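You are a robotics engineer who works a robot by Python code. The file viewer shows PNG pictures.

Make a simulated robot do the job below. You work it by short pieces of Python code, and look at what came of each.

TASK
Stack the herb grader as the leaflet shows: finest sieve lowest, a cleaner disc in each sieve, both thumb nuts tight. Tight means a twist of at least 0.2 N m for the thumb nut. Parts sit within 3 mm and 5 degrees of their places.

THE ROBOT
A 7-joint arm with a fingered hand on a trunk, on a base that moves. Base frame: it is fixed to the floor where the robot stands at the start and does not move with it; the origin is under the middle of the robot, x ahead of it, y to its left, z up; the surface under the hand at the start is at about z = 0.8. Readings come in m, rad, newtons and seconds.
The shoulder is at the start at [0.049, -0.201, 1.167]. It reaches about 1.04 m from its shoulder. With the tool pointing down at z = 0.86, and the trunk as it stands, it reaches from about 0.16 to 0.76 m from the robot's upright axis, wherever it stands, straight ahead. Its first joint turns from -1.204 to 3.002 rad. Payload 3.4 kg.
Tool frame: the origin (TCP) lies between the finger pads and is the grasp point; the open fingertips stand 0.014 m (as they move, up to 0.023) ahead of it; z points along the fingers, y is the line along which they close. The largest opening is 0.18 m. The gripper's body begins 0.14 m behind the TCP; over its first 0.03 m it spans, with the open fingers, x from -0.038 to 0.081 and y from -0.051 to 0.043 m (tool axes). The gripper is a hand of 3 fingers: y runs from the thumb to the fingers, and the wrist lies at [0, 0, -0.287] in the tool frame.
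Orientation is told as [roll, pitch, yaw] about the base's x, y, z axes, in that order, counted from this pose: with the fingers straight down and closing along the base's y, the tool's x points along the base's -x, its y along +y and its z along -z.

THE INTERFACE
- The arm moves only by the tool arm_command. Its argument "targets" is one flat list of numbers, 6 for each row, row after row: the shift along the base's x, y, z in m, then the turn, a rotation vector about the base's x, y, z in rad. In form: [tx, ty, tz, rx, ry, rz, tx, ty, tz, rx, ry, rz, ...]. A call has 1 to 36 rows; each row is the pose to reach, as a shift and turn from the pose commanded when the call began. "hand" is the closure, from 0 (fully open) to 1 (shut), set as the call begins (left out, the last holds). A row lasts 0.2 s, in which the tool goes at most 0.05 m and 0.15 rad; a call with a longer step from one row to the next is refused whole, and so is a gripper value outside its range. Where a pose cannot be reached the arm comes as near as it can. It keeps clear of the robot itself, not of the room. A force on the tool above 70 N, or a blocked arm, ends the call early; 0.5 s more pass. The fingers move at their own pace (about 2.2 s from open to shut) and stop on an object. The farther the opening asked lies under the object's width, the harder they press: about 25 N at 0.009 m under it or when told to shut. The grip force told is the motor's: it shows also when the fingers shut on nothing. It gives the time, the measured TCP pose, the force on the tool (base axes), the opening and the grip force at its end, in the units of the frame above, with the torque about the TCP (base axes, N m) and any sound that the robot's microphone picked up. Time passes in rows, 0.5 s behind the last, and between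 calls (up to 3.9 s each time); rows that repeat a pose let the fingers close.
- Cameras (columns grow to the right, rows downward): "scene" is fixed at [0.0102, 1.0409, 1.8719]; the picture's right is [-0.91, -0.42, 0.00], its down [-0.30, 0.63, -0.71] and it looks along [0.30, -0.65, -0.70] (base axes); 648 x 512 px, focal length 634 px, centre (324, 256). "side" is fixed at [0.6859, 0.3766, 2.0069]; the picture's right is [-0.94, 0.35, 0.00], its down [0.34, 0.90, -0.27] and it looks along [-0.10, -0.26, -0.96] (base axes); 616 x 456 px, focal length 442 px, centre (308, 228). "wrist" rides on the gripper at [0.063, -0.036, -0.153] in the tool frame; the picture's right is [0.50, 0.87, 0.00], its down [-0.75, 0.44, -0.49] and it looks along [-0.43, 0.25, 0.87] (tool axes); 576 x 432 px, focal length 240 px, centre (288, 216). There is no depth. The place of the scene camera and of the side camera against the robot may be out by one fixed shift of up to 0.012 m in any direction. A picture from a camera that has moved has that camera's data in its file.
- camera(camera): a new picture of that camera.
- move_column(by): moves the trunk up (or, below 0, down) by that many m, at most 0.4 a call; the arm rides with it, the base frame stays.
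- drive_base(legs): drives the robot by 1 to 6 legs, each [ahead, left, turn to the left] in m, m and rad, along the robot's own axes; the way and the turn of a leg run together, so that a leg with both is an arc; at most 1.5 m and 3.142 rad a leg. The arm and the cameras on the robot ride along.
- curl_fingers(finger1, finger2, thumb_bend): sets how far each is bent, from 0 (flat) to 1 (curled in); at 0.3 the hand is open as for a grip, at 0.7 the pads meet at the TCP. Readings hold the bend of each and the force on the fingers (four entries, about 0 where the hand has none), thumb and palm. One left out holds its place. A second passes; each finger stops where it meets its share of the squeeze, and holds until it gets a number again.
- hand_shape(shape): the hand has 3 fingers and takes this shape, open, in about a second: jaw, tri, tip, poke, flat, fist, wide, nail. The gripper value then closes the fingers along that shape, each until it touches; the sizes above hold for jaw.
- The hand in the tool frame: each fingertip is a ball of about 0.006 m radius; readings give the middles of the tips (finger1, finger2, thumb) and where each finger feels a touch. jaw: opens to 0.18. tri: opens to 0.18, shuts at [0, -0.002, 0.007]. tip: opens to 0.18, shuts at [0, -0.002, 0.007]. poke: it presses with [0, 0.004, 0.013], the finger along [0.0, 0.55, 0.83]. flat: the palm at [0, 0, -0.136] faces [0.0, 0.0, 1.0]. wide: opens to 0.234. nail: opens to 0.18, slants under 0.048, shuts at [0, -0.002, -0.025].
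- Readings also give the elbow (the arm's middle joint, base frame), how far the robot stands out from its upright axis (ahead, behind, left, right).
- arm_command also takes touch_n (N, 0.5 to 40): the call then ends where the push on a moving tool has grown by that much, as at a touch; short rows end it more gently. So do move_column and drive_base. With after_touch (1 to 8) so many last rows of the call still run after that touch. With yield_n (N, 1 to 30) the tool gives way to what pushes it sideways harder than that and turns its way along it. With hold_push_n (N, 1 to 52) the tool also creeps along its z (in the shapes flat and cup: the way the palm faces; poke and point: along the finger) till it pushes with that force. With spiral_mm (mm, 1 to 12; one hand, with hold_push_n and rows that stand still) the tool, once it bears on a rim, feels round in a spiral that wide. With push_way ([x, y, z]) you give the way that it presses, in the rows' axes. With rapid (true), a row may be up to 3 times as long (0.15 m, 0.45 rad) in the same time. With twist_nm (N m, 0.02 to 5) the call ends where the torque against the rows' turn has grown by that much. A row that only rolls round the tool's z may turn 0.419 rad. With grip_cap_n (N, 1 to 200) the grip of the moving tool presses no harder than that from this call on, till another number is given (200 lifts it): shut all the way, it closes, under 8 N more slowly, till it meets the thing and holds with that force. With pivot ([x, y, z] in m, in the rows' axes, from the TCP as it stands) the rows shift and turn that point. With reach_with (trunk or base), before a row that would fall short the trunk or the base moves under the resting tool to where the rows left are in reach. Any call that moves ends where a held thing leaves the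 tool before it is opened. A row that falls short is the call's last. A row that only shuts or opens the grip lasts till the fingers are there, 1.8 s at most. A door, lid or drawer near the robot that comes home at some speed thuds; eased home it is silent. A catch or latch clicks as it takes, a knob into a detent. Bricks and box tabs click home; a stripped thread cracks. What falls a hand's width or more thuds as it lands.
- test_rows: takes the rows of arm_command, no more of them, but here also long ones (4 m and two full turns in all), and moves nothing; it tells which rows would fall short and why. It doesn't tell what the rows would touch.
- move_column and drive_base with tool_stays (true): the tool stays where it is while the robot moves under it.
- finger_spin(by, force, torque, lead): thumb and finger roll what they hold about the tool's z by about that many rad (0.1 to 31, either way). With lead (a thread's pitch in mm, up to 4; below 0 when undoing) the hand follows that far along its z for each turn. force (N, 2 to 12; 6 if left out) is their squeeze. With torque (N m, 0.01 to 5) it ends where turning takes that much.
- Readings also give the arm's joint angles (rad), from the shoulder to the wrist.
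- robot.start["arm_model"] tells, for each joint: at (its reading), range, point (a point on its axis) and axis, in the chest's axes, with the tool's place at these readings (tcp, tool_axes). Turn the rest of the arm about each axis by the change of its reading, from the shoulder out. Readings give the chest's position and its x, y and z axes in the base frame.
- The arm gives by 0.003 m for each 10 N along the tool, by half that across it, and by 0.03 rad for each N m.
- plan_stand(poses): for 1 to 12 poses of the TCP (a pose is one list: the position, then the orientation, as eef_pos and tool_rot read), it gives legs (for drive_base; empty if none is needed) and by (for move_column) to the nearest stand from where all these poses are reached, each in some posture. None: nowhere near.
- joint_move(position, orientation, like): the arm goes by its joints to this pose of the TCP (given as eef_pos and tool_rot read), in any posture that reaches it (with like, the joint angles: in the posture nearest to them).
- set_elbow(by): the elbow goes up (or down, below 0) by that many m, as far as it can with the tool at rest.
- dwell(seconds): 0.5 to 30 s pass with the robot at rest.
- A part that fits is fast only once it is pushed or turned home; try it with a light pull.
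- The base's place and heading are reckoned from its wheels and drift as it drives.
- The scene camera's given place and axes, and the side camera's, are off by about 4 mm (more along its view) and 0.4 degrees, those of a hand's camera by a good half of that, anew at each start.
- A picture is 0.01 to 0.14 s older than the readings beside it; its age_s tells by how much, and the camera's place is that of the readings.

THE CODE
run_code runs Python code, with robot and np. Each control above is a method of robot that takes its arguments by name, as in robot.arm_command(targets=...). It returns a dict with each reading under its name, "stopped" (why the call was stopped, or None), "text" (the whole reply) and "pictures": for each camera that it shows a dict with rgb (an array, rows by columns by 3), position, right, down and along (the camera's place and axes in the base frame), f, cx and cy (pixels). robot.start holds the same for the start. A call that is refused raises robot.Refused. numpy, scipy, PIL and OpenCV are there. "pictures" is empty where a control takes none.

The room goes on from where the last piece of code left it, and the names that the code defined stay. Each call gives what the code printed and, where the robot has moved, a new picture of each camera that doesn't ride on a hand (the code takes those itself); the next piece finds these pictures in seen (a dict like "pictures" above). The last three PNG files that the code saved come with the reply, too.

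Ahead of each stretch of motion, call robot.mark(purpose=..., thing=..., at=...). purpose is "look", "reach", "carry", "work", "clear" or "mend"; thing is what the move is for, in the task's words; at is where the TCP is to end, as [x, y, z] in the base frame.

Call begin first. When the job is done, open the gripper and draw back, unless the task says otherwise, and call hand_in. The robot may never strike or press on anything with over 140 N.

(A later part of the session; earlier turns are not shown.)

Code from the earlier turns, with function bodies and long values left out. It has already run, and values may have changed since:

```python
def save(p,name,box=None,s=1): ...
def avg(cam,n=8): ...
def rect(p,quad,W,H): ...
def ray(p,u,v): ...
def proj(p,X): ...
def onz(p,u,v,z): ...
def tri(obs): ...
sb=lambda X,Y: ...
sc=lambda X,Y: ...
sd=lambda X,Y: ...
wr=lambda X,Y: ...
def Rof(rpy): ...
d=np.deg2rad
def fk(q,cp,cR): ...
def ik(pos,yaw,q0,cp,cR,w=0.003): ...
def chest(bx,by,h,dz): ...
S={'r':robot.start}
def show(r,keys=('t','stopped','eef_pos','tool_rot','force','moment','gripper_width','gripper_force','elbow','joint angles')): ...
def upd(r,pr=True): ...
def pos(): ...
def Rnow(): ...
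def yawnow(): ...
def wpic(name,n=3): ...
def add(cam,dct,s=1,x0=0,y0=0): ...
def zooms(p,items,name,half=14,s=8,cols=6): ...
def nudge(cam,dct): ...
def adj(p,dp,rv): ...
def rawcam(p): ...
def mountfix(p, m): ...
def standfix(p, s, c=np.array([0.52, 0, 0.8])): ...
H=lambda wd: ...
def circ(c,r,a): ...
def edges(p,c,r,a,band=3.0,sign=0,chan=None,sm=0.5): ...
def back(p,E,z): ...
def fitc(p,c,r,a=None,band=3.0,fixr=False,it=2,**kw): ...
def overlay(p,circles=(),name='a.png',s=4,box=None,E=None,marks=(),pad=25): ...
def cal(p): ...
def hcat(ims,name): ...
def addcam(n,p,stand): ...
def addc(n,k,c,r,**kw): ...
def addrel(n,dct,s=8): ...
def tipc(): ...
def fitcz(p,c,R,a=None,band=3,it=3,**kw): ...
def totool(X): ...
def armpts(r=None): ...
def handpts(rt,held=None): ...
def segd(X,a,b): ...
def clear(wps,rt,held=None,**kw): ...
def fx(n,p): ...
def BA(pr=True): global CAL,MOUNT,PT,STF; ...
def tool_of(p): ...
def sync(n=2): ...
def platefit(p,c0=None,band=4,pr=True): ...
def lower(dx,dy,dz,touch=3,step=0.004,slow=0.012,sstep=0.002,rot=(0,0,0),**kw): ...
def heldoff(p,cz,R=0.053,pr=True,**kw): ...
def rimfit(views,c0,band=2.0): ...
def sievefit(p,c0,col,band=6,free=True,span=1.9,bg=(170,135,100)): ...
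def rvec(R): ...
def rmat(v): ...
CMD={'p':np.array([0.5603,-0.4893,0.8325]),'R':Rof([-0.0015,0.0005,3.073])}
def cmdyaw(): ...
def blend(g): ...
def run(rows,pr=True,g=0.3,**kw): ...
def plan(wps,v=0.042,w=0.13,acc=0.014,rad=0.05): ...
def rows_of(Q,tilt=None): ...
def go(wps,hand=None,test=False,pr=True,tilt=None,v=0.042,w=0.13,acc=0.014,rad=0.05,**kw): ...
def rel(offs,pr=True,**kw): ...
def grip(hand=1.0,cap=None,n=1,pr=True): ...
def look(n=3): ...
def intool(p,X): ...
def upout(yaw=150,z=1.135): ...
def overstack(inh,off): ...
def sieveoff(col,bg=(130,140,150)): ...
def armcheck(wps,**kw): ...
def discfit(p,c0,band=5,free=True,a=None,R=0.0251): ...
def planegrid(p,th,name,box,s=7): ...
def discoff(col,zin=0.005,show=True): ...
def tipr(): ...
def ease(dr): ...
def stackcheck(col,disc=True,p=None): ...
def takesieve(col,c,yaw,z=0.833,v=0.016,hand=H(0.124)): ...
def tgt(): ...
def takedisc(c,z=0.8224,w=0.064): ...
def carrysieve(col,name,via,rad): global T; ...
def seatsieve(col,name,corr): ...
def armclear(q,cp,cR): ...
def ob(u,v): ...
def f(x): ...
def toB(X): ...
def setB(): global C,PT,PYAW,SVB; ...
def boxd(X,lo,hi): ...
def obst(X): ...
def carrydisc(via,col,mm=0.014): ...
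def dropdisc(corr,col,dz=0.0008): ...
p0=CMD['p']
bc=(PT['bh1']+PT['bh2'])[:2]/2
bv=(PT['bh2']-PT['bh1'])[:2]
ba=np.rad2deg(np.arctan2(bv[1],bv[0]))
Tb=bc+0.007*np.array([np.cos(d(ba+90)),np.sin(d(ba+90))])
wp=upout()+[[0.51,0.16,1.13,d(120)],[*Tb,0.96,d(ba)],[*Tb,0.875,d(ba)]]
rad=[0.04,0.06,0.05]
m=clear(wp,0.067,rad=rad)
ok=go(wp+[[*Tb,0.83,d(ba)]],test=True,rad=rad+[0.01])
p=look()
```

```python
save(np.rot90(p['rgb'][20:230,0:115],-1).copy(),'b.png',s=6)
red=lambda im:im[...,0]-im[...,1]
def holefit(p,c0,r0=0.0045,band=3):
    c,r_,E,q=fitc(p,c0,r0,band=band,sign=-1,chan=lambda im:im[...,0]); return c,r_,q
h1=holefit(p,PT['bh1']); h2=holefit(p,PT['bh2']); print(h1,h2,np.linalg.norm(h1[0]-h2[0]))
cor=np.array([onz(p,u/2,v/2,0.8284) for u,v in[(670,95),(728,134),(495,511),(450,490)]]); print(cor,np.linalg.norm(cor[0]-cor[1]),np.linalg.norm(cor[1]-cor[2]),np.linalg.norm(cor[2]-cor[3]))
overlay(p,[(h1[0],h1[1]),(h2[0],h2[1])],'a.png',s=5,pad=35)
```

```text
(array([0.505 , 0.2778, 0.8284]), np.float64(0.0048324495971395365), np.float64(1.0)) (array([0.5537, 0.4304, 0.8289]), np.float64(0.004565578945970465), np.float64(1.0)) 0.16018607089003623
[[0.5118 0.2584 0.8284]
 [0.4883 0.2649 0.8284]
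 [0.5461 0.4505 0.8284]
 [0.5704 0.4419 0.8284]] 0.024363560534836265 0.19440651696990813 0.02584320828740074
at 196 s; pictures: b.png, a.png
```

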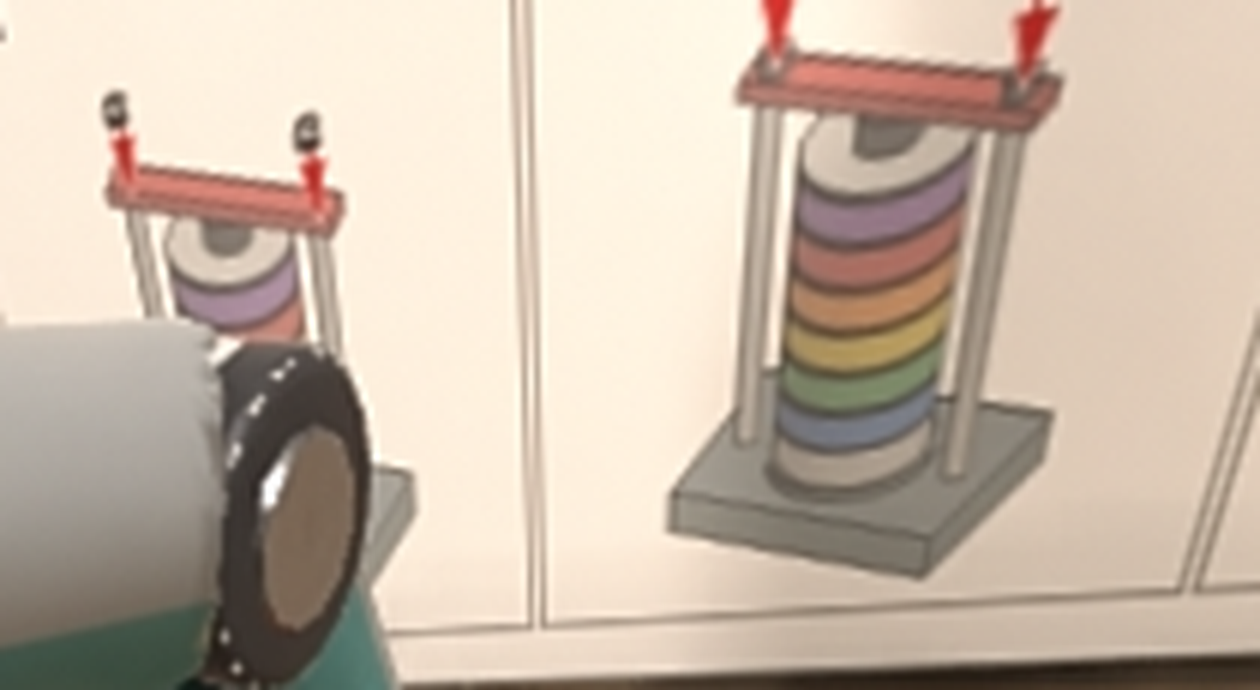

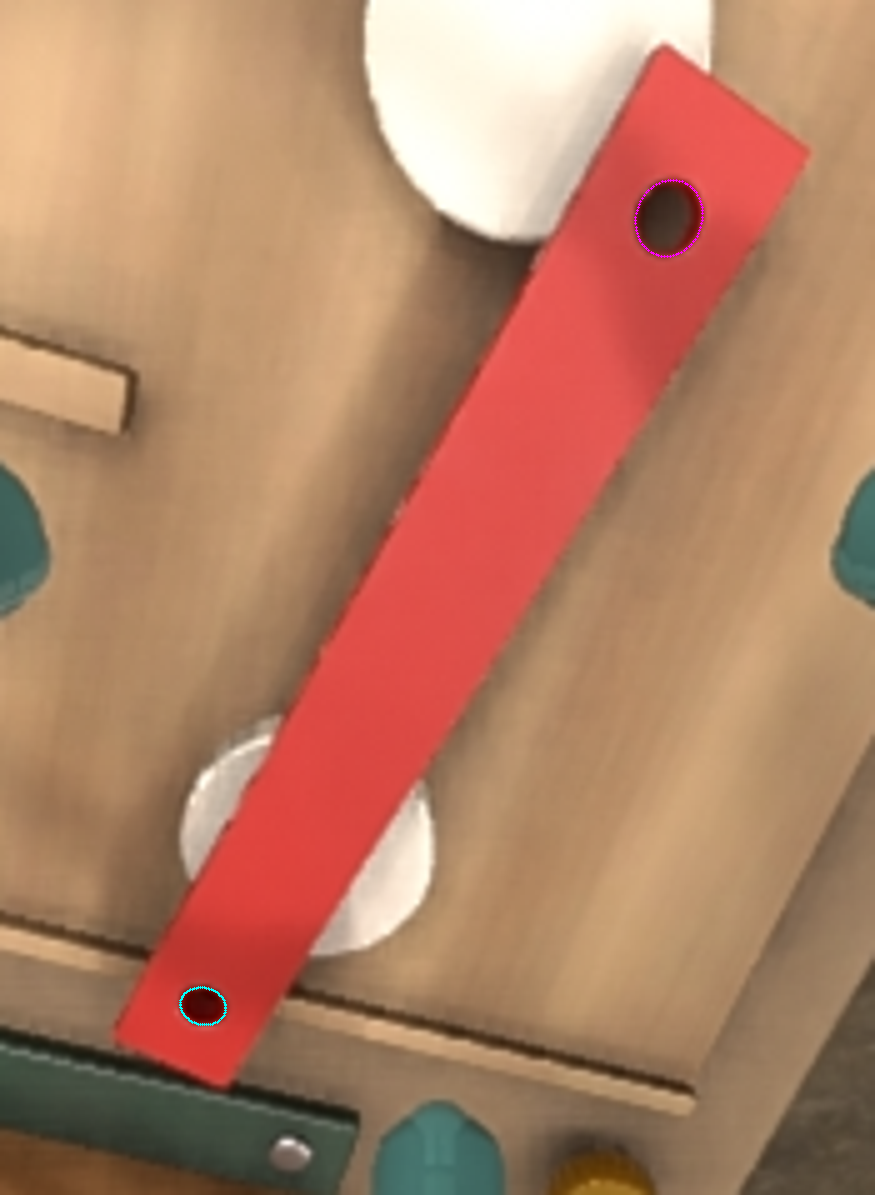

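```python
Tb=np.array([0.529,0.354])+0.007*np.array([np.cos(d(ba+90)),np.sin(d(ba+90))])
r=lower(Tb[0]-CMD['p'][0],Tb[1]-CMD['p'][1],CMD['p'][2]-0.8318,touch=2.5,step=0.005,slow=0.003,sstep=0.003,hand=H(0.056)); print(r['finger forces'],r.get('touch'))
assert pos()[2]<0.835
r=grip(1.0,10,n=3); print(r.get('touch'))
p=look(); overlay(p,[],'a.png',s=2,box=(0,0,576,432))
```

```text
t 198.3 stop stopped in row 9: the force on the tool changed by as much a pos [0.5218 0.3569 0.8349] rot [-0.003, -0.003, 1.265] err [-0.5  0.8  0. ] [ 2. -2.  0.] F [0.4, -0.4, 1.6]  M [0.08, 0.04, 0.0] w 0.0557 gf 0.2 elbow [0.4327, 0.0216, 1.2002] q [0.927, 0.396, -1.37, 1.408, -2.155, 1.415, 1.546]
[0.0, 2.2, 0.1, 0.0, 0.1, 0.0] [None, [-0.0307, 0.0166, 0.0144], None]
t 200.3 stop None pos [0.5234 0.3575 0.833 ] rot [-0.005, 0.0, 1.265] err [ 1.2  1.2 -1.9] [-2. -3.  0.] F [0.6, -0.3, -0.6] [-0.15, 0.45, 1.39] M [0.0, 0.01, 0.01] w 0.03 gf 10.2 elbow [0.4376, 0.0223, 1.1965] q [0.927, 0.394, -1.37, 1.407, -2.157, 1.417, 1.546]
tips [[0.0097, 0.0102, 0.0054], [-0.0083, 0.0099, 0.0044], [-0.0004, -0.0228, 0.0062]] [5.5, 6.5, 0.0, 0.0, 11.9, 0.1] centre [ 0.001  -0.0052  0.0053  0.0177]
[[0.0104, 0.0058, 0.0044], [-0.008, 0.0056, 0.0052], [0.0001, -0.0201, 0.0071]]
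at 200 s; pictures: scene, side, a.png
```

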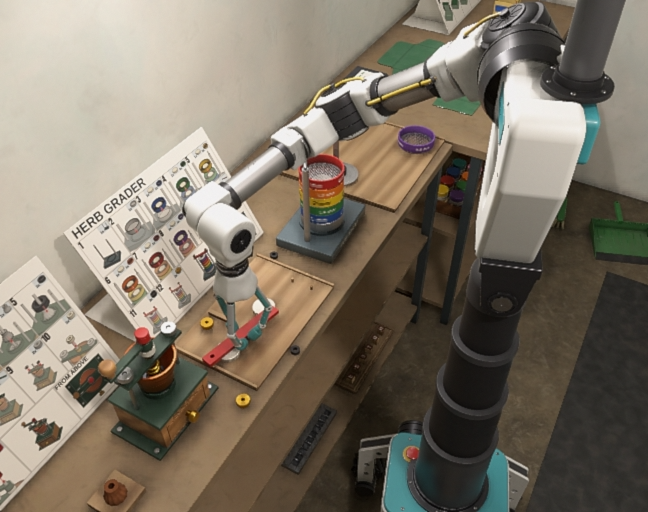

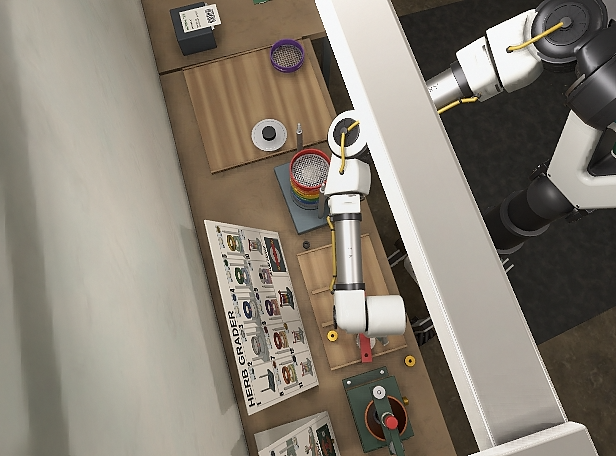

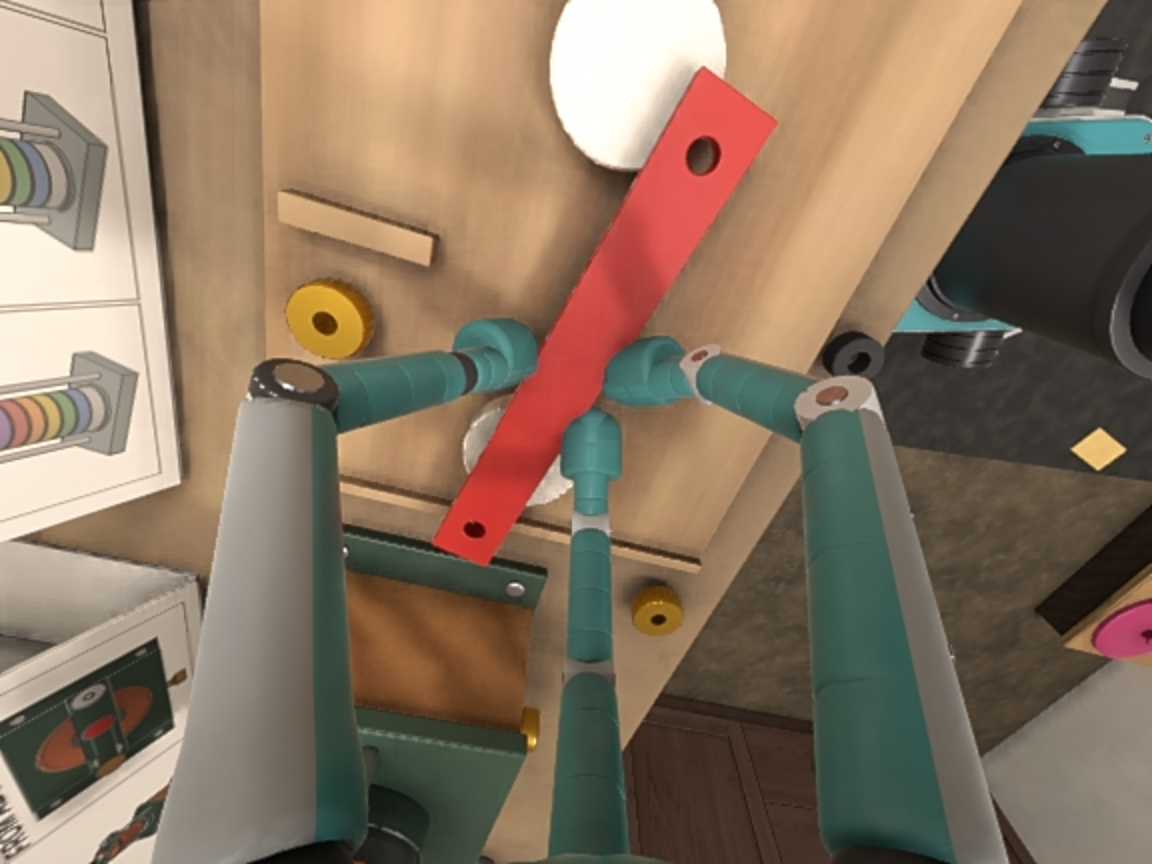

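```python
def barfit(p,c0,ang,z,band=5):
    u=np.array([np.cos(ang),np.sin(ang),0]); out=[]
    for s_ in(-1,1):
        c,r_,q=holefit(p,np.r_[c0,z]+s_*0.08*u,0.0047,band); out.append(c); print('  hole',c,round(r_,4),round(q,2))
    k=0.16/np.linalg.norm(out[0]-out[1]); out=[p['position']+(c-p['position'])*k for c in out]
    v=out[1]-out[0]; c=(out[0]+out[1])/2
    print('bar',c,'angle',np.rad2deg(np.arctan2(v[1],v[0])),'tool',intool(p,c),intool(p,out[0]),intool(p,out[1])); return out
hs=barfit(p,[0.529,0.354],d(72.4),0.8284); print(p['tp'])
overlay(p,[(h,0.0047) for h in hs],'a.png',s=7,box=(215,130,385,290))
```

```text
hole [0.5039 0.2763 0.8284] 0.0049 1.0
  hole [0.5517 0.4291 0.8284] 0.0046 0.98
bar [0.5278 0.3527 0.8284] angle 72.62531369967529 tool [ 0.0014 -0.0067  0.0048] [ 0.0814 -0.0069  0.0047] [-0.0786 -0.0065  0.0049]
[0.5219 0.356  0.8332]
at 200 s; pictures: a.png
```

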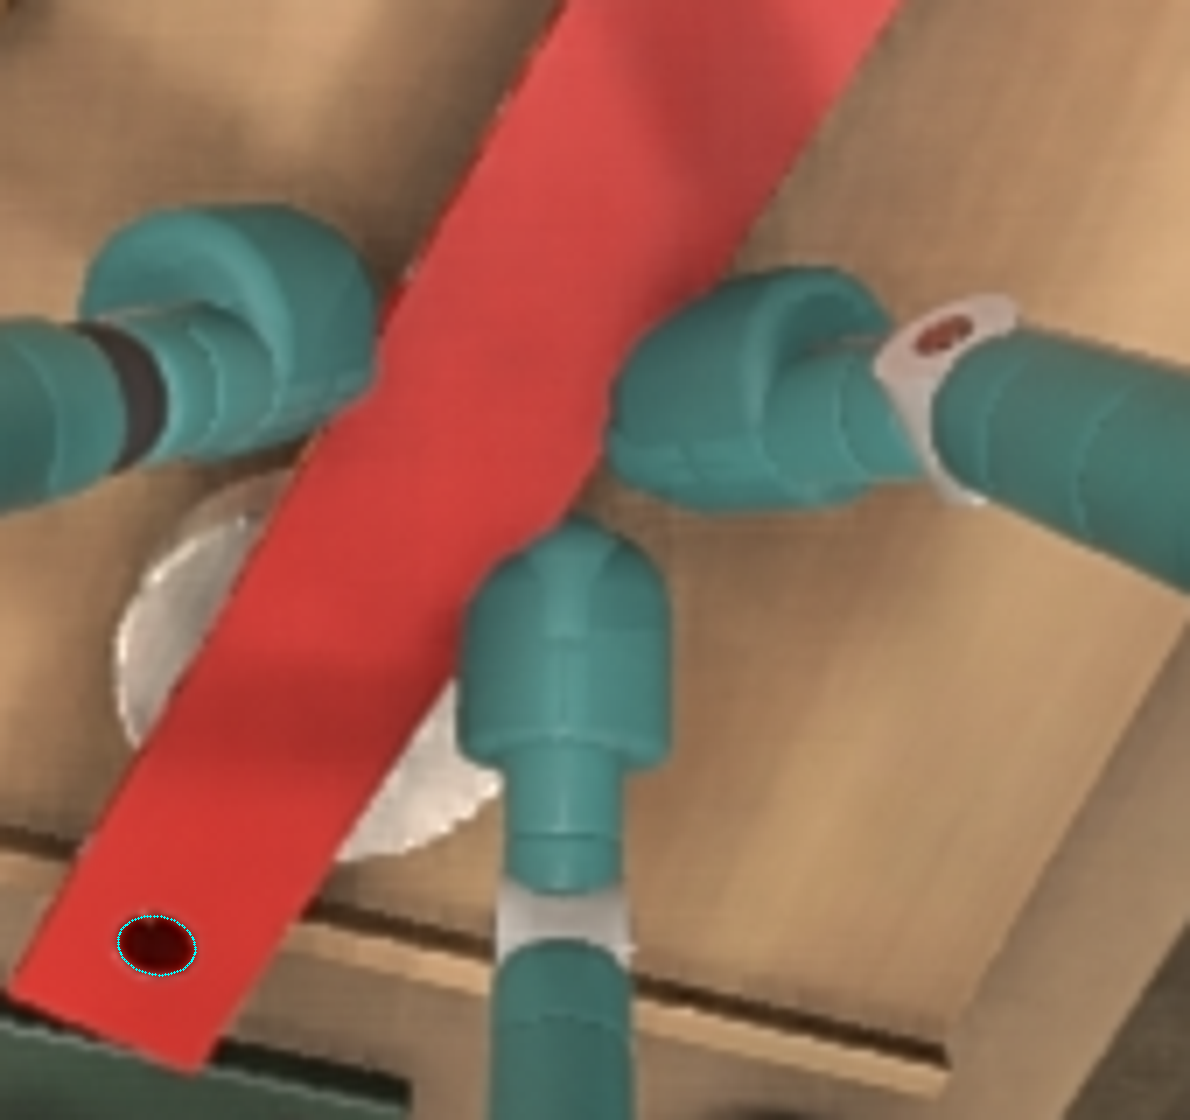

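```python
inhB=np.array([0.0014,-0.0067,0.0048])
Tb2=np.array([0.463,0.322])-(Rof([0,0,d(86)])@inhB)[:2]
p0=CMD['p']
robot.mark(purpose='carry',thing='red bar, off the cleaner discs',at=[*Tb2,0.823])
r=go([[p0[0],p0[1],0.845,d(ba)],[*Tb2,0.843,d(86)],[*Tb2,0.833,d(86)]],v=0.018,acc=0.007,w=0.07,rad=[0.008,0.008]); print(r['fingertips'],r['finger forces'])
p=look(); hs=barfit(p,[0.463,0.322],d(86),p['tp'][2]-0.005)
overlay(p,[(h,0.0047) for h in hs],'a.png',s=2,box=(0,0,576,432))
```

```text
t 202.3 stop None pos [0.4547 0.3245 0.8333] rot [0.009, 0.002, 1.503] err [-1.7  0.6  0.3] [-1.  9.  2.] F [0.5, -0.3, -1.0]  M [-0.02, 0.01, -0.03] w 0.0283 gf 10.2 elbow [0.4254, -0.0162, 1.1962] q [0.897, 0.497, -1.436, 1.642, -2.175, 1.426, 1.461]
[[0.0091, 0.0099, 0.0049], [-0.0068, 0.0096, 0.0053], [-0.0002, -0.0241, 0.0073]] [5.7, 6.8, 0.0, 0.0, 12.4, 0.0]
  hole [0.4578 0.2422 0.8279] 0.005 0.87
  hole [0.4668 0.4009 0.8279] 0.0046 1.0
bar [0.4621 0.3219 0.8269] angle 86.7773350269272 tool [ 0.0018 -0.0071  0.006 ] [ 0.0818 -0.008   0.0062] [-0.0782 -0.0061  0.0058]
at 202 s; pictures: scene, side, a.png
```

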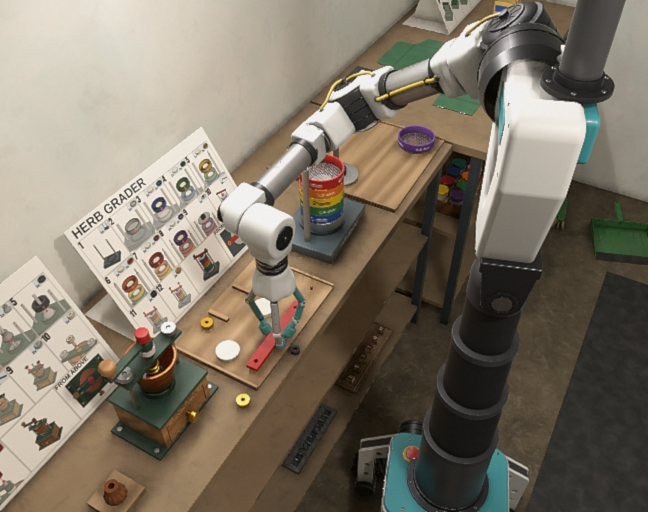

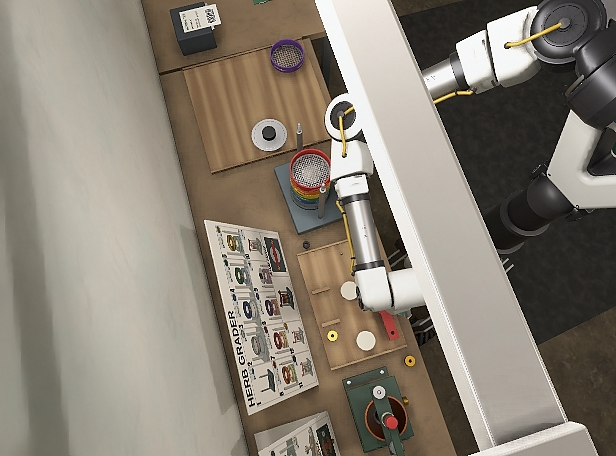

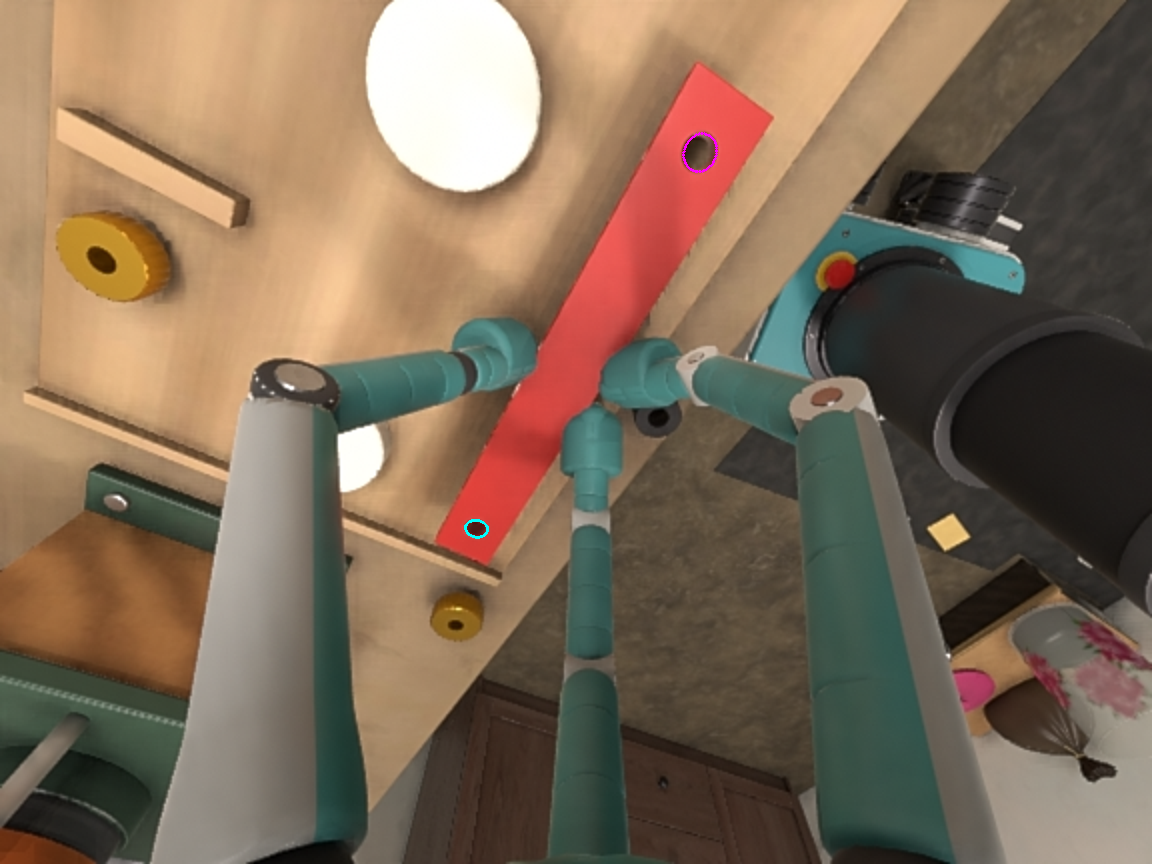

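```python
c1,q=discfit(p,[0.526,0.261,0.8165],free=False); print('d1',c1,q,discfit(p,c1))
r=lower(0,0,0.014,touch=3,step=0.003,slow=0.008)
assert r['stopped']
robot.mark(purpose='clear',thing='red bar',at=[*CMD['p'][:2],0.85])
r=grip(H(0.064),pr=False)
p=look(); BAR=barfit(p,[0.462,0.322],d(86.5),0.8178)
p0=CMD['p']; D1=c1[:2]
wp=[[p0[0],p0[1],0.858,d(86)],[*D1,0.86,d(120)],[*D1,0.842,d(120)]]
clear(wp,0.038,rad=0.015); armcheck(wp+[[*D1,0.822,d(120)]],rad=0.015)
robot.mark(purpose='reach',thing='cleaner disc',at=[*D1,0.823])
r=go(wp,rad=0.015,v=0.03)
p=look(); c,q=discfit(p,[*D1,0.8162],free=False); print(c,q,c-p['tp'],c-CMD['p'],discfit(p,[*D1,0.8162]))
overlay(p,[(c,0.025)],'a.png',s=2,box=(0,0,576,432))
```

```text
d1 [0.5272 0.2599 0.8165] 0.7 (array([0.5275, 0.2601, 0.8153]), 0.8)
t 204.2 stop stopped in row 6: the force on the tool changed by as much a pos [0.4558 0.3258 0.8238] rot [0.002, 0.001, 1.504] err [-0.1  1.7  0. ] [-0. -1.  2.] F [0.2, 0.0, -1.3]  M [0.01, 0.04, -0.03] w 0.0284 gf 10.2 elbow [0.4234, -0.0177, 1.1908] q [0.885, 0.489, -1.443, 1.621, -2.194, 1.407, 1.456]
  hole [0.4592 0.2444 0.8178] 0.0048 0.96
  hole [0.4687 0.4022 0.8178] 0.0045 1.0
bar [0.4636 0.324  0.8159] angle 86.56829237742419 tool [ 0.0012 -0.0077  0.0061] [ 0.0812 -0.0084  0.0063] [-0.0788 -0.0071  0.0059]
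9 rows {}
arm (0.028, 'rod2top', array([0.46, 0.32, 0.83]), array([ 0.43, -0.02,  1.19])) last q [ 0.96  0.62 -1.49  1.5  -2.05  1.28  0.65] elbow [ 0.4321 -0.0647  1.2249] 0.0
t 208.1 stop None pos [0.5294 0.2599 0.8394] rot [0.0, -0.006, 2.096] err [ 2.2 -0.  -2.6] [5. 3. 2.] F [-0.4, -0.5, 1.0]  M [-0.01, 0.01, 0.0] w 0.0653 gf 0.1 elbow [0.4326, -0.0668, 1.2364] q [0.986, 0.639, -1.477, 1.566, -2.053, 1.316, 0.684]
[0.528  0.2613 0.8162] 0.82 [-0.0019  0.0009 -0.0223] [ 0.0001  0.0014 -0.025 ] (array([0.5275, 0.2616, 0.815 ]), 0.88)
at 208 s; pictures: scene, side, a.png
```

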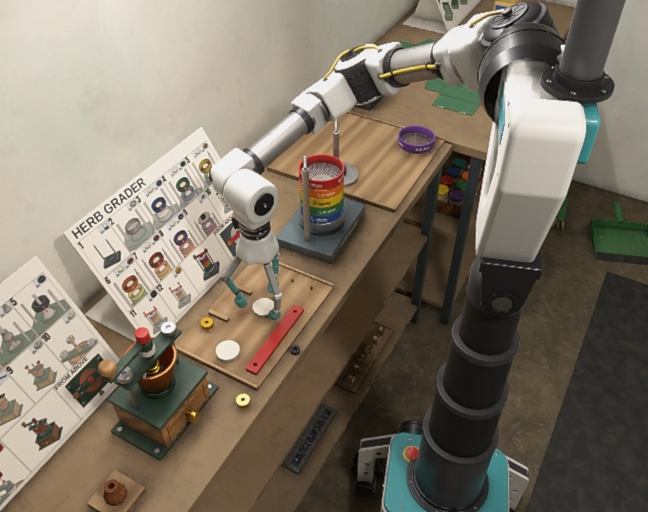

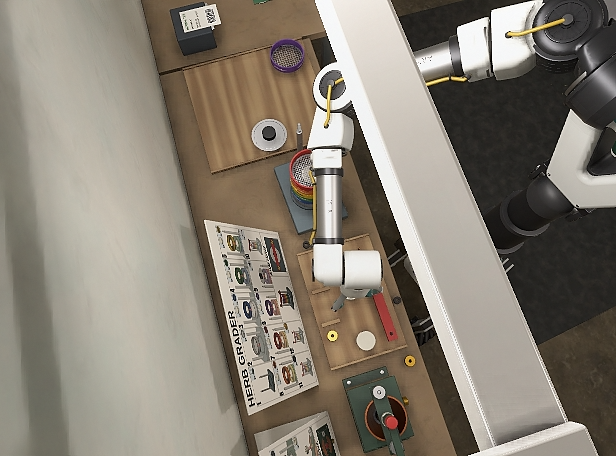

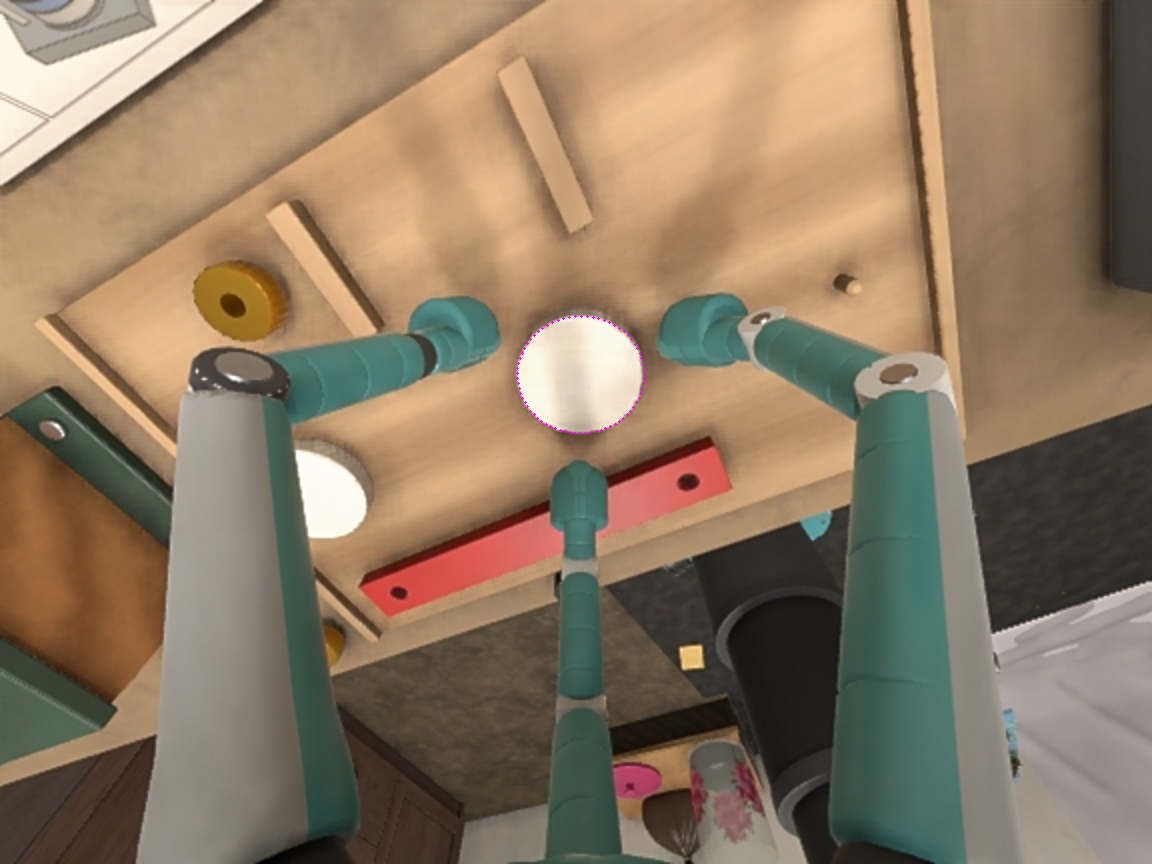

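```python
inhD=takedisc([0.5278,0.2612],z=0.8232,w=0.064)
assert S['r']['gripper_force']>5 and 0.04<S['r']['gripper_width']<0.05 and inhD[2]<0.0095
p0=CMD['p']
corr=carrydisc([[p0[0],p0[1],0.92,d(120)],[0.525,0.16,1.115,d(146)]],'red')
```

```text
t 209.3 stop None pos [0.5282 0.2608 0.8231] rot [0.0, -0.006, 2.094] err [ 0.4 -0.4 -0.1] [ 4.  2. -1.] F [-1.1, 0.2, 0.6]  M [-0.04, -0.02, -0.01] w 0.0653 gf 0.0 elbow [0.4301, -0.0615, 1.2281] q [0.965, 0.621, -1.484, 1.531, -2.068, 1.29, 0.674]
[0.8, 0.1, 0.0, 0.1, 0.0, 0.0] [[0.0338, 0.0177, 0.0138], None, None]
t 211.0 stop None pos [0.5283 0.2605 0.8232] rot [0.0, -0.004, 2.094] err [ 0.4 -0.6  0. ] [ 1.  0. -1.] F [-0.7, 0.3, 0.9] [-0.06, 0.12, 0.7] M [-0.01, -0.01, 0.03] w 0.0469 gf 8.3 elbow [0.4301, -0.0615, 1.2281] q [0.965, 0.623, -1.484, 1.531, -2.066, 1.29, 0.674]
tips [[0.0248, 0.0137, 0.0074], [-0.0245, 0.0142, 0.0066], [-0.0002, -0.028, 0.0065]] [7.7, 6.7, 0.0, 0.1, 6.4, 0.0] centre [0.     0.0002 0.0068 0.0282]
[[0.0221, 0.013, 0.0075], [-0.0209, 0.013, 0.0071], [0.0005, -0.0245, 0.0066]]
[0.5265 0.2619 0.8165] 0.74 tool [-0.0014  0.0009  0.0061]
18 rows {'rod1top': (0.028, [0.52, -0.04, 1.02]), 'rod2top': (0.026, [0.52, -0.04, 1.01])}
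18 every row is in reach
t 215.8 stop None pos [ 0.5241 -0.0363  1.0105] rot [0.002, 0.004, 2.619] err [-0.4  0.8 -1.6] [-4. -2.  1.] F [0.1, 0.5, -0.6]  M [-0.02, 0.02, 0.02] w 0.047 gf 7.8 elbow [0.2813, -0.2837, 1.3819] q [1.084, 1.442, -1.337, 1.932, -1.735, 1.36, -0.304]
[7.2, 6.9, 0.0, 0.0, 6.0, 0.0] [0.     0.0007 0.0071 0.0287]
sieve [ 0.5237 -0.0374  0.9924] 0.96 disc [ 0.5226 -0.0364  1.0039] 0.88 tool [-0.0011  0.0008  0.0056] OFF [-0.0011  0.0009]
raw corr [ 0.0008 -0.0013]
at 216 s; pictures: scene, side, a.png
```

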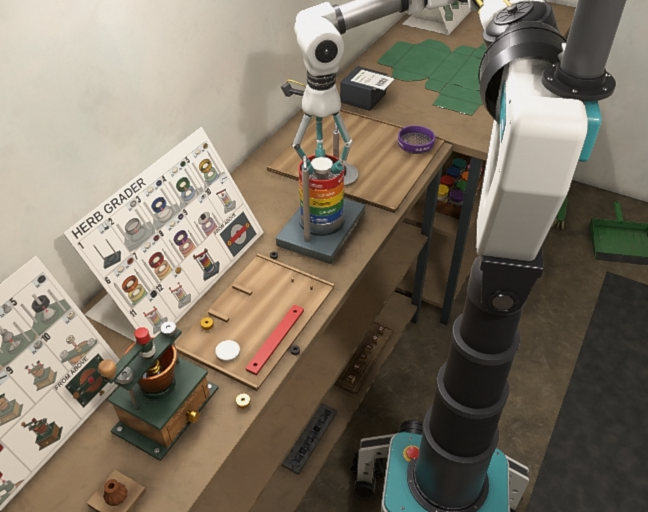

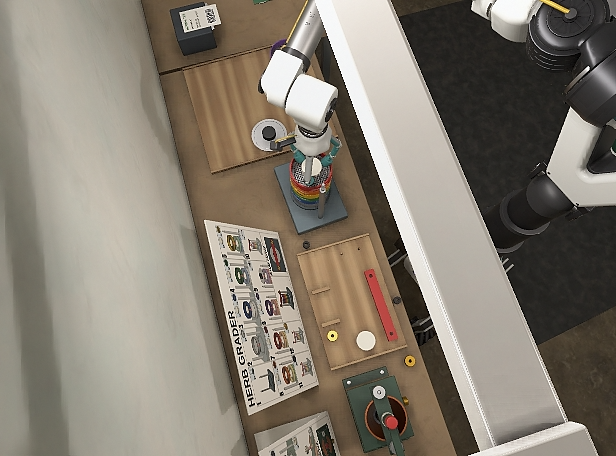

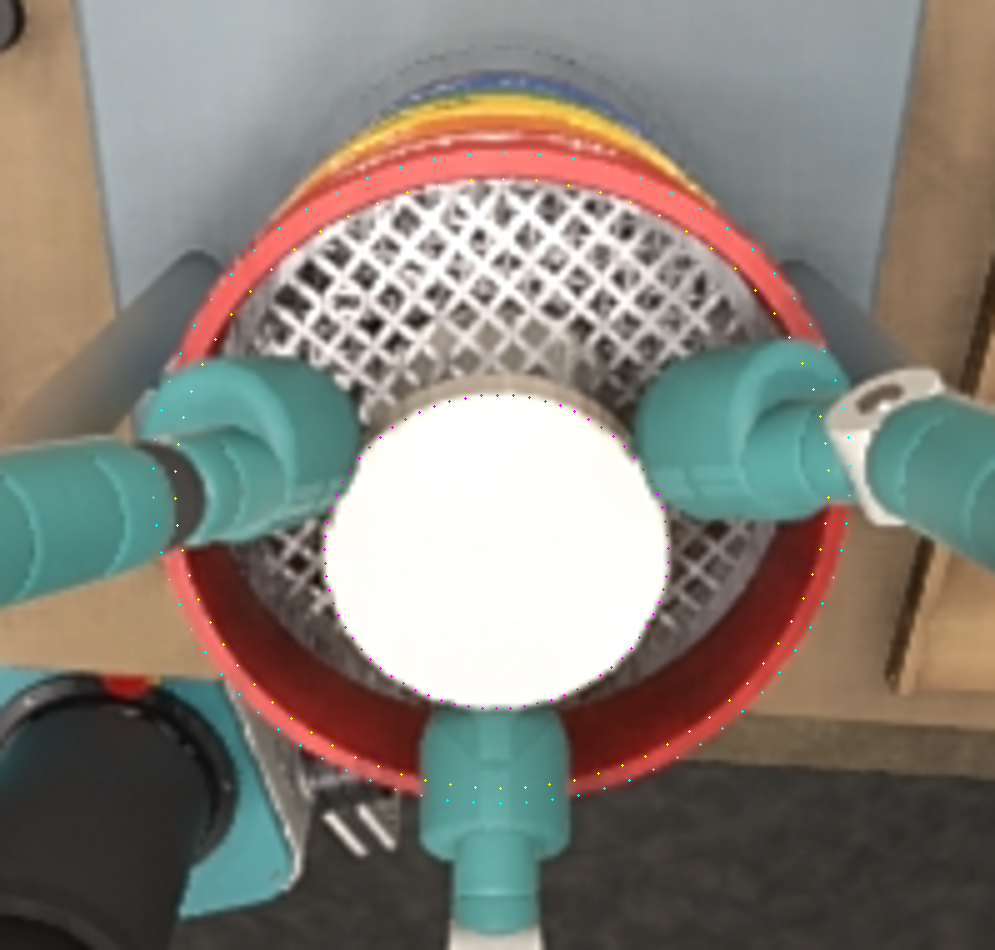

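```python
dropdisc([0.0013,-0.0009],'red',dz=0.001)
```

```text
t 217.7 stop None pos [ 0.5273 -0.0366  0.9899] rot [0.002, 0.004, 2.619] err [ 1.6  1.2 -2.2] [-3. -2.  1.] F [-0.4, 0.3, -0.2]  M [0.01, -0.03, 0.01] w 0.0463 gf 7.8 elbow [0.2825, -0.282, 1.3793] q [1.056, 1.424, -1.351, 1.906, -1.754, 1.321, -0.309]
sieve [ 0.5244 -0.0366  0.9936] 0.98 disc [ 0.5262 -0.0363  0.9849] 0.83 tool [-0.0011  0.0009  0.0061] OFF [0.0018 0.0002]
[0.0323 0.0327 0.0317] [0.2, 0.0, 0.0, 0.0, 0.0, 0.0] None [-0.9, -0.6, -0.1]
plate [ 0.5254 -0.0375] sieve [ 0.5246 -0.0366  0.9935] 0.98 off [-0.0008  0.0009]
disc [ 0.5263 -0.0365  0.982 ] 0.83 [ 0.5262 -0.0365  0.9816] 0.84 off sieve [0.0017 0.0001] off axis [0.001  0.0011]
at 219 s; pictures: scene, side, a.png
```

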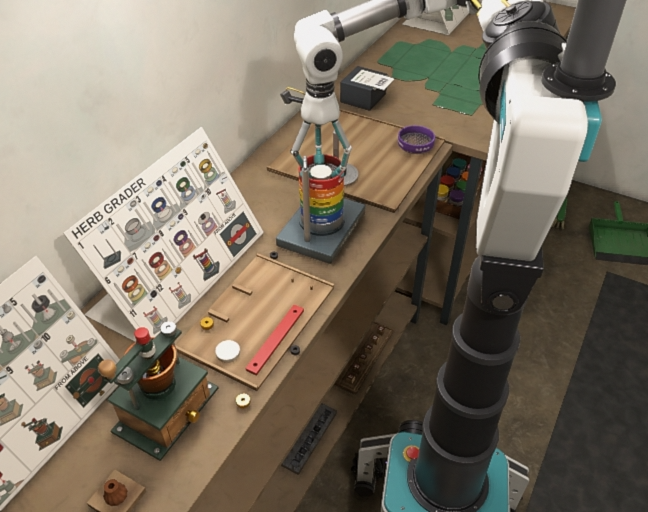

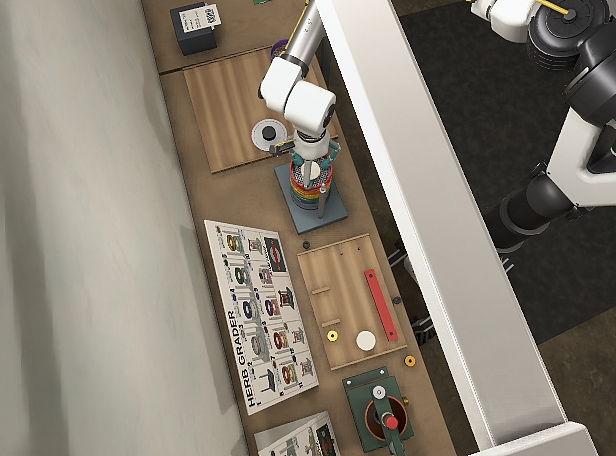

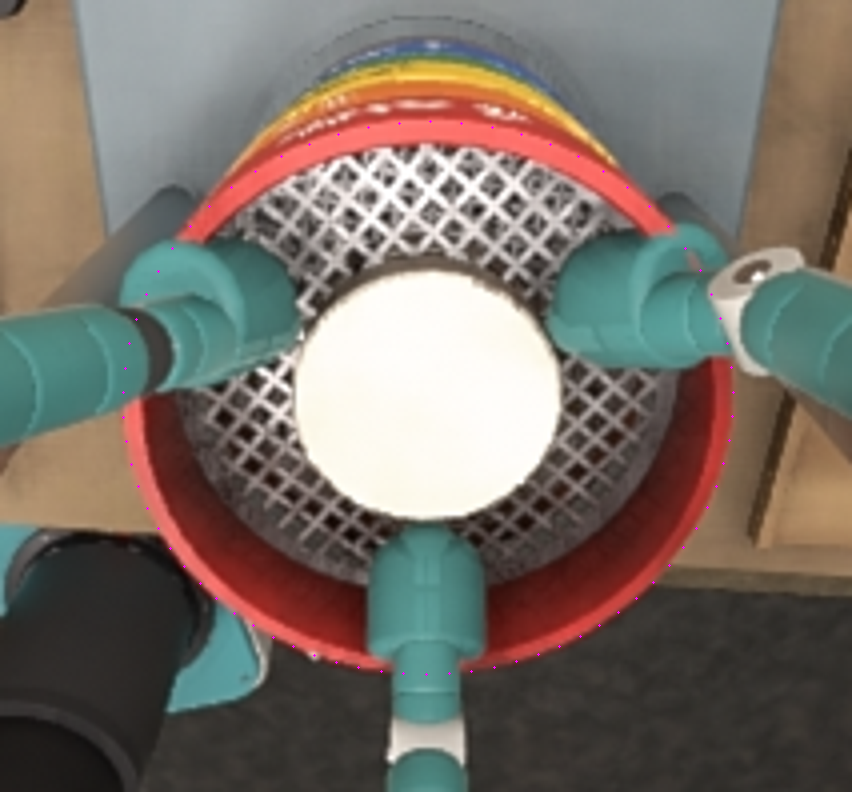

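```python
U=SVB['purple'][:2]+[0.0015,-0.001]; print(U)
wp=upout(z=1.125)+[[0.49,-0.19,1.115,d(152)],[*U,0.97,d(160)],[*U,0.915,d(160)]]
rad=[0.04,0.05,0.05]
m=clear(wp,0.034,rad=rad); ok=go(wp+[[*U,0.833,d(160)]],test=True,rad=rad+[0.01]); assert m>0.014 and ok
robot.mark(purpose='reach',thing='purple sieve (5.6 mm)',at=[*U,0.833])
r=go(wp,rad=rad)
p=look(); c,q=sievefit(p,[*U,0.8368],'purple'); print(c,q,c-p['tp'],c-CMD['p'])
overlay(p,[(c,0.053),(c,0.0497)],'a.png',s=2,box=(0,0,576,432))
```

```text
[ 0.4316 -0.4818]
19 rows {'rod1top': (0.025, [0.5, -0.16, 1.12]), 'rod2top': (0.024, [0.53, -0.04, 0.99])}
21 every row is in reach
t 223.0 stop None pos [ 0.4313 -0.4817  0.9156] rot [-0.001, 0.0, 2.791] err [-0.3  0.1  0.6] [ 1. -0. -2.] F [0.1, -0.7, 0.4]  M [0.01, -0.02, 0.03] w 0.0539 gf 0.1 elbow [0.1656, -0.3165, 1.4111] q [1.26, 1.751, -2.077, 1.04, -1.031, 0.915, -1.887]
[ 0.4306 -0.4836  0.8366] 0.99 [-0.002  -0.0017 -0.0795] [-0.0009 -0.0018 -0.0786]
at 223 s; pictures: scene, side, a.png
```

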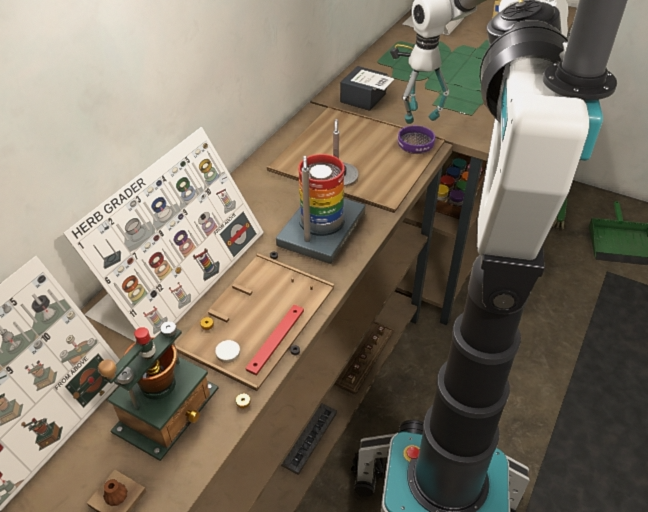

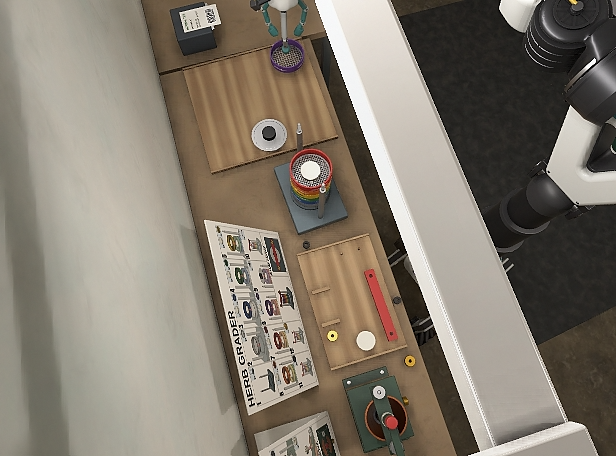

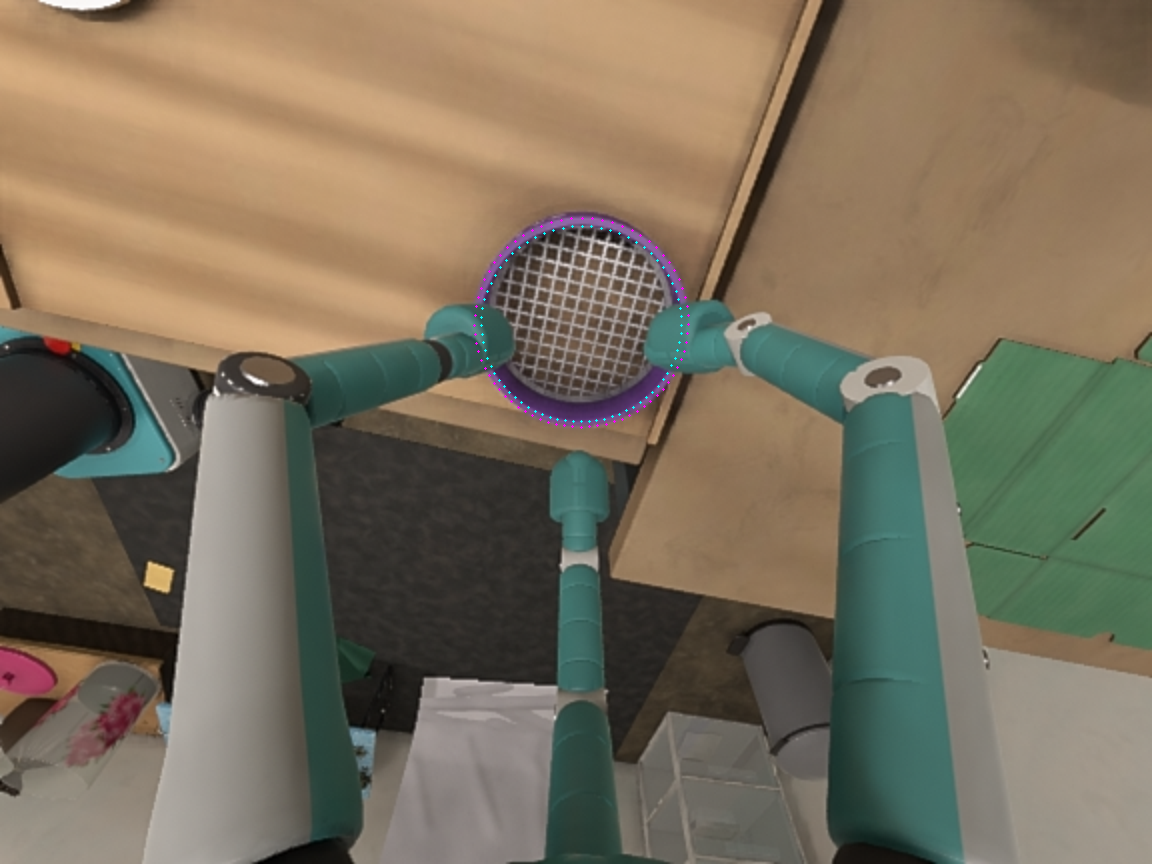

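```python
inh=takesieve('purple',[0.4305,-0.4833],160)
p0=CMD['p']
assert S['r']['gripper_force']>5 and 0.09<S['r']['gripper_width']<0.105
corr=carrysieve('purple','purple sieve (5.6 mm)',[[p0[0],p0[1],0.92,d(160)],[0.475,-0.21,1.14,d(152)]],[0.05,0.05,0.045])
```

```text
t 224.8 stop None pos [ 0.4303 -0.4822  0.8336] rot [-0.01, -0.002, 2.793] err [-0.2  1.1  0.6] [10. -2.  0.] F [-0.9, -0.3, 0.7]  M [0.02, -0.01, -0.01] w 0.1241 gf 0.2 elbow [0.2233, -0.3027, 1.3788] q [0.942, 1.56, -2.164, 0.92, -0.536, 0.714, -2.126]
t 226.9 stop None pos [ 0.4312 -0.4831  0.8326] rot [-0.01, -0.002, 2.793] err [ 0.8 -0.1 -0.6] [ 7. -1.  0.] F [0.6, -0.4, 0.0] [0.08, -0.03, -0.02] M [0.03, 0.02, -0.02] w 0.0966 gf 7.8 elbow [0.2233, -0.3027, 1.3788] q [0.941, 1.56, -2.164, 0.918, -0.534, 0.716, -2.128]
tips [[0.0462, 0.0272, 0.0072], [-0.0471, 0.0282, 0.0073], [0.0004, -0.056, 0.0073]] [7.1, 7.0, 0.1, 0.0, 7.1, 0.0] centre [-0.0008 -0.0012  0.0073  0.0549]
[ 0.4279 -0.4816  0.8361] 0.98 tool [-0.0028 -0.0002 -0.0037]
[ 0.5262 -0.039 ] 1.0154333825067652 [-0.0004  0.0005]
21 rows {'rod1top': (0.018, [0.53, -0.04, 1.03]), 'rod2top': (0.02, [0.53, -0.04, 1.06])}
21 every row is in reach
t 232.0 stop None pos [ 0.5244 -0.0409  1.0309] rot [0.002, 0.002, 2.623] err [-1.8 -1.9  1.5] [-3. -1.  5.] F [0.3, 0.2, -1.3]  M [-0.01, -0.02, 0.0] w 0.0964 gf 7.8 elbow [0.2733, -0.2857, 1.3806] q [0.867, 1.449, -1.054, 1.939, -1.728, 1.429, -0.33]
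edges [ 0.0761     nan  0.1048 -0.1054] plate [ 0.5252 -0.0384] part [ 0.5246 -0.0385  1.0342] 0.97 tool [-0.0027 -0.0004 -0.0038] OFF [-0.0006 -0.0001]
raw corr [0.0002 0.0006]
at 232 s; pictures: scene, side, a.png, b.png
```

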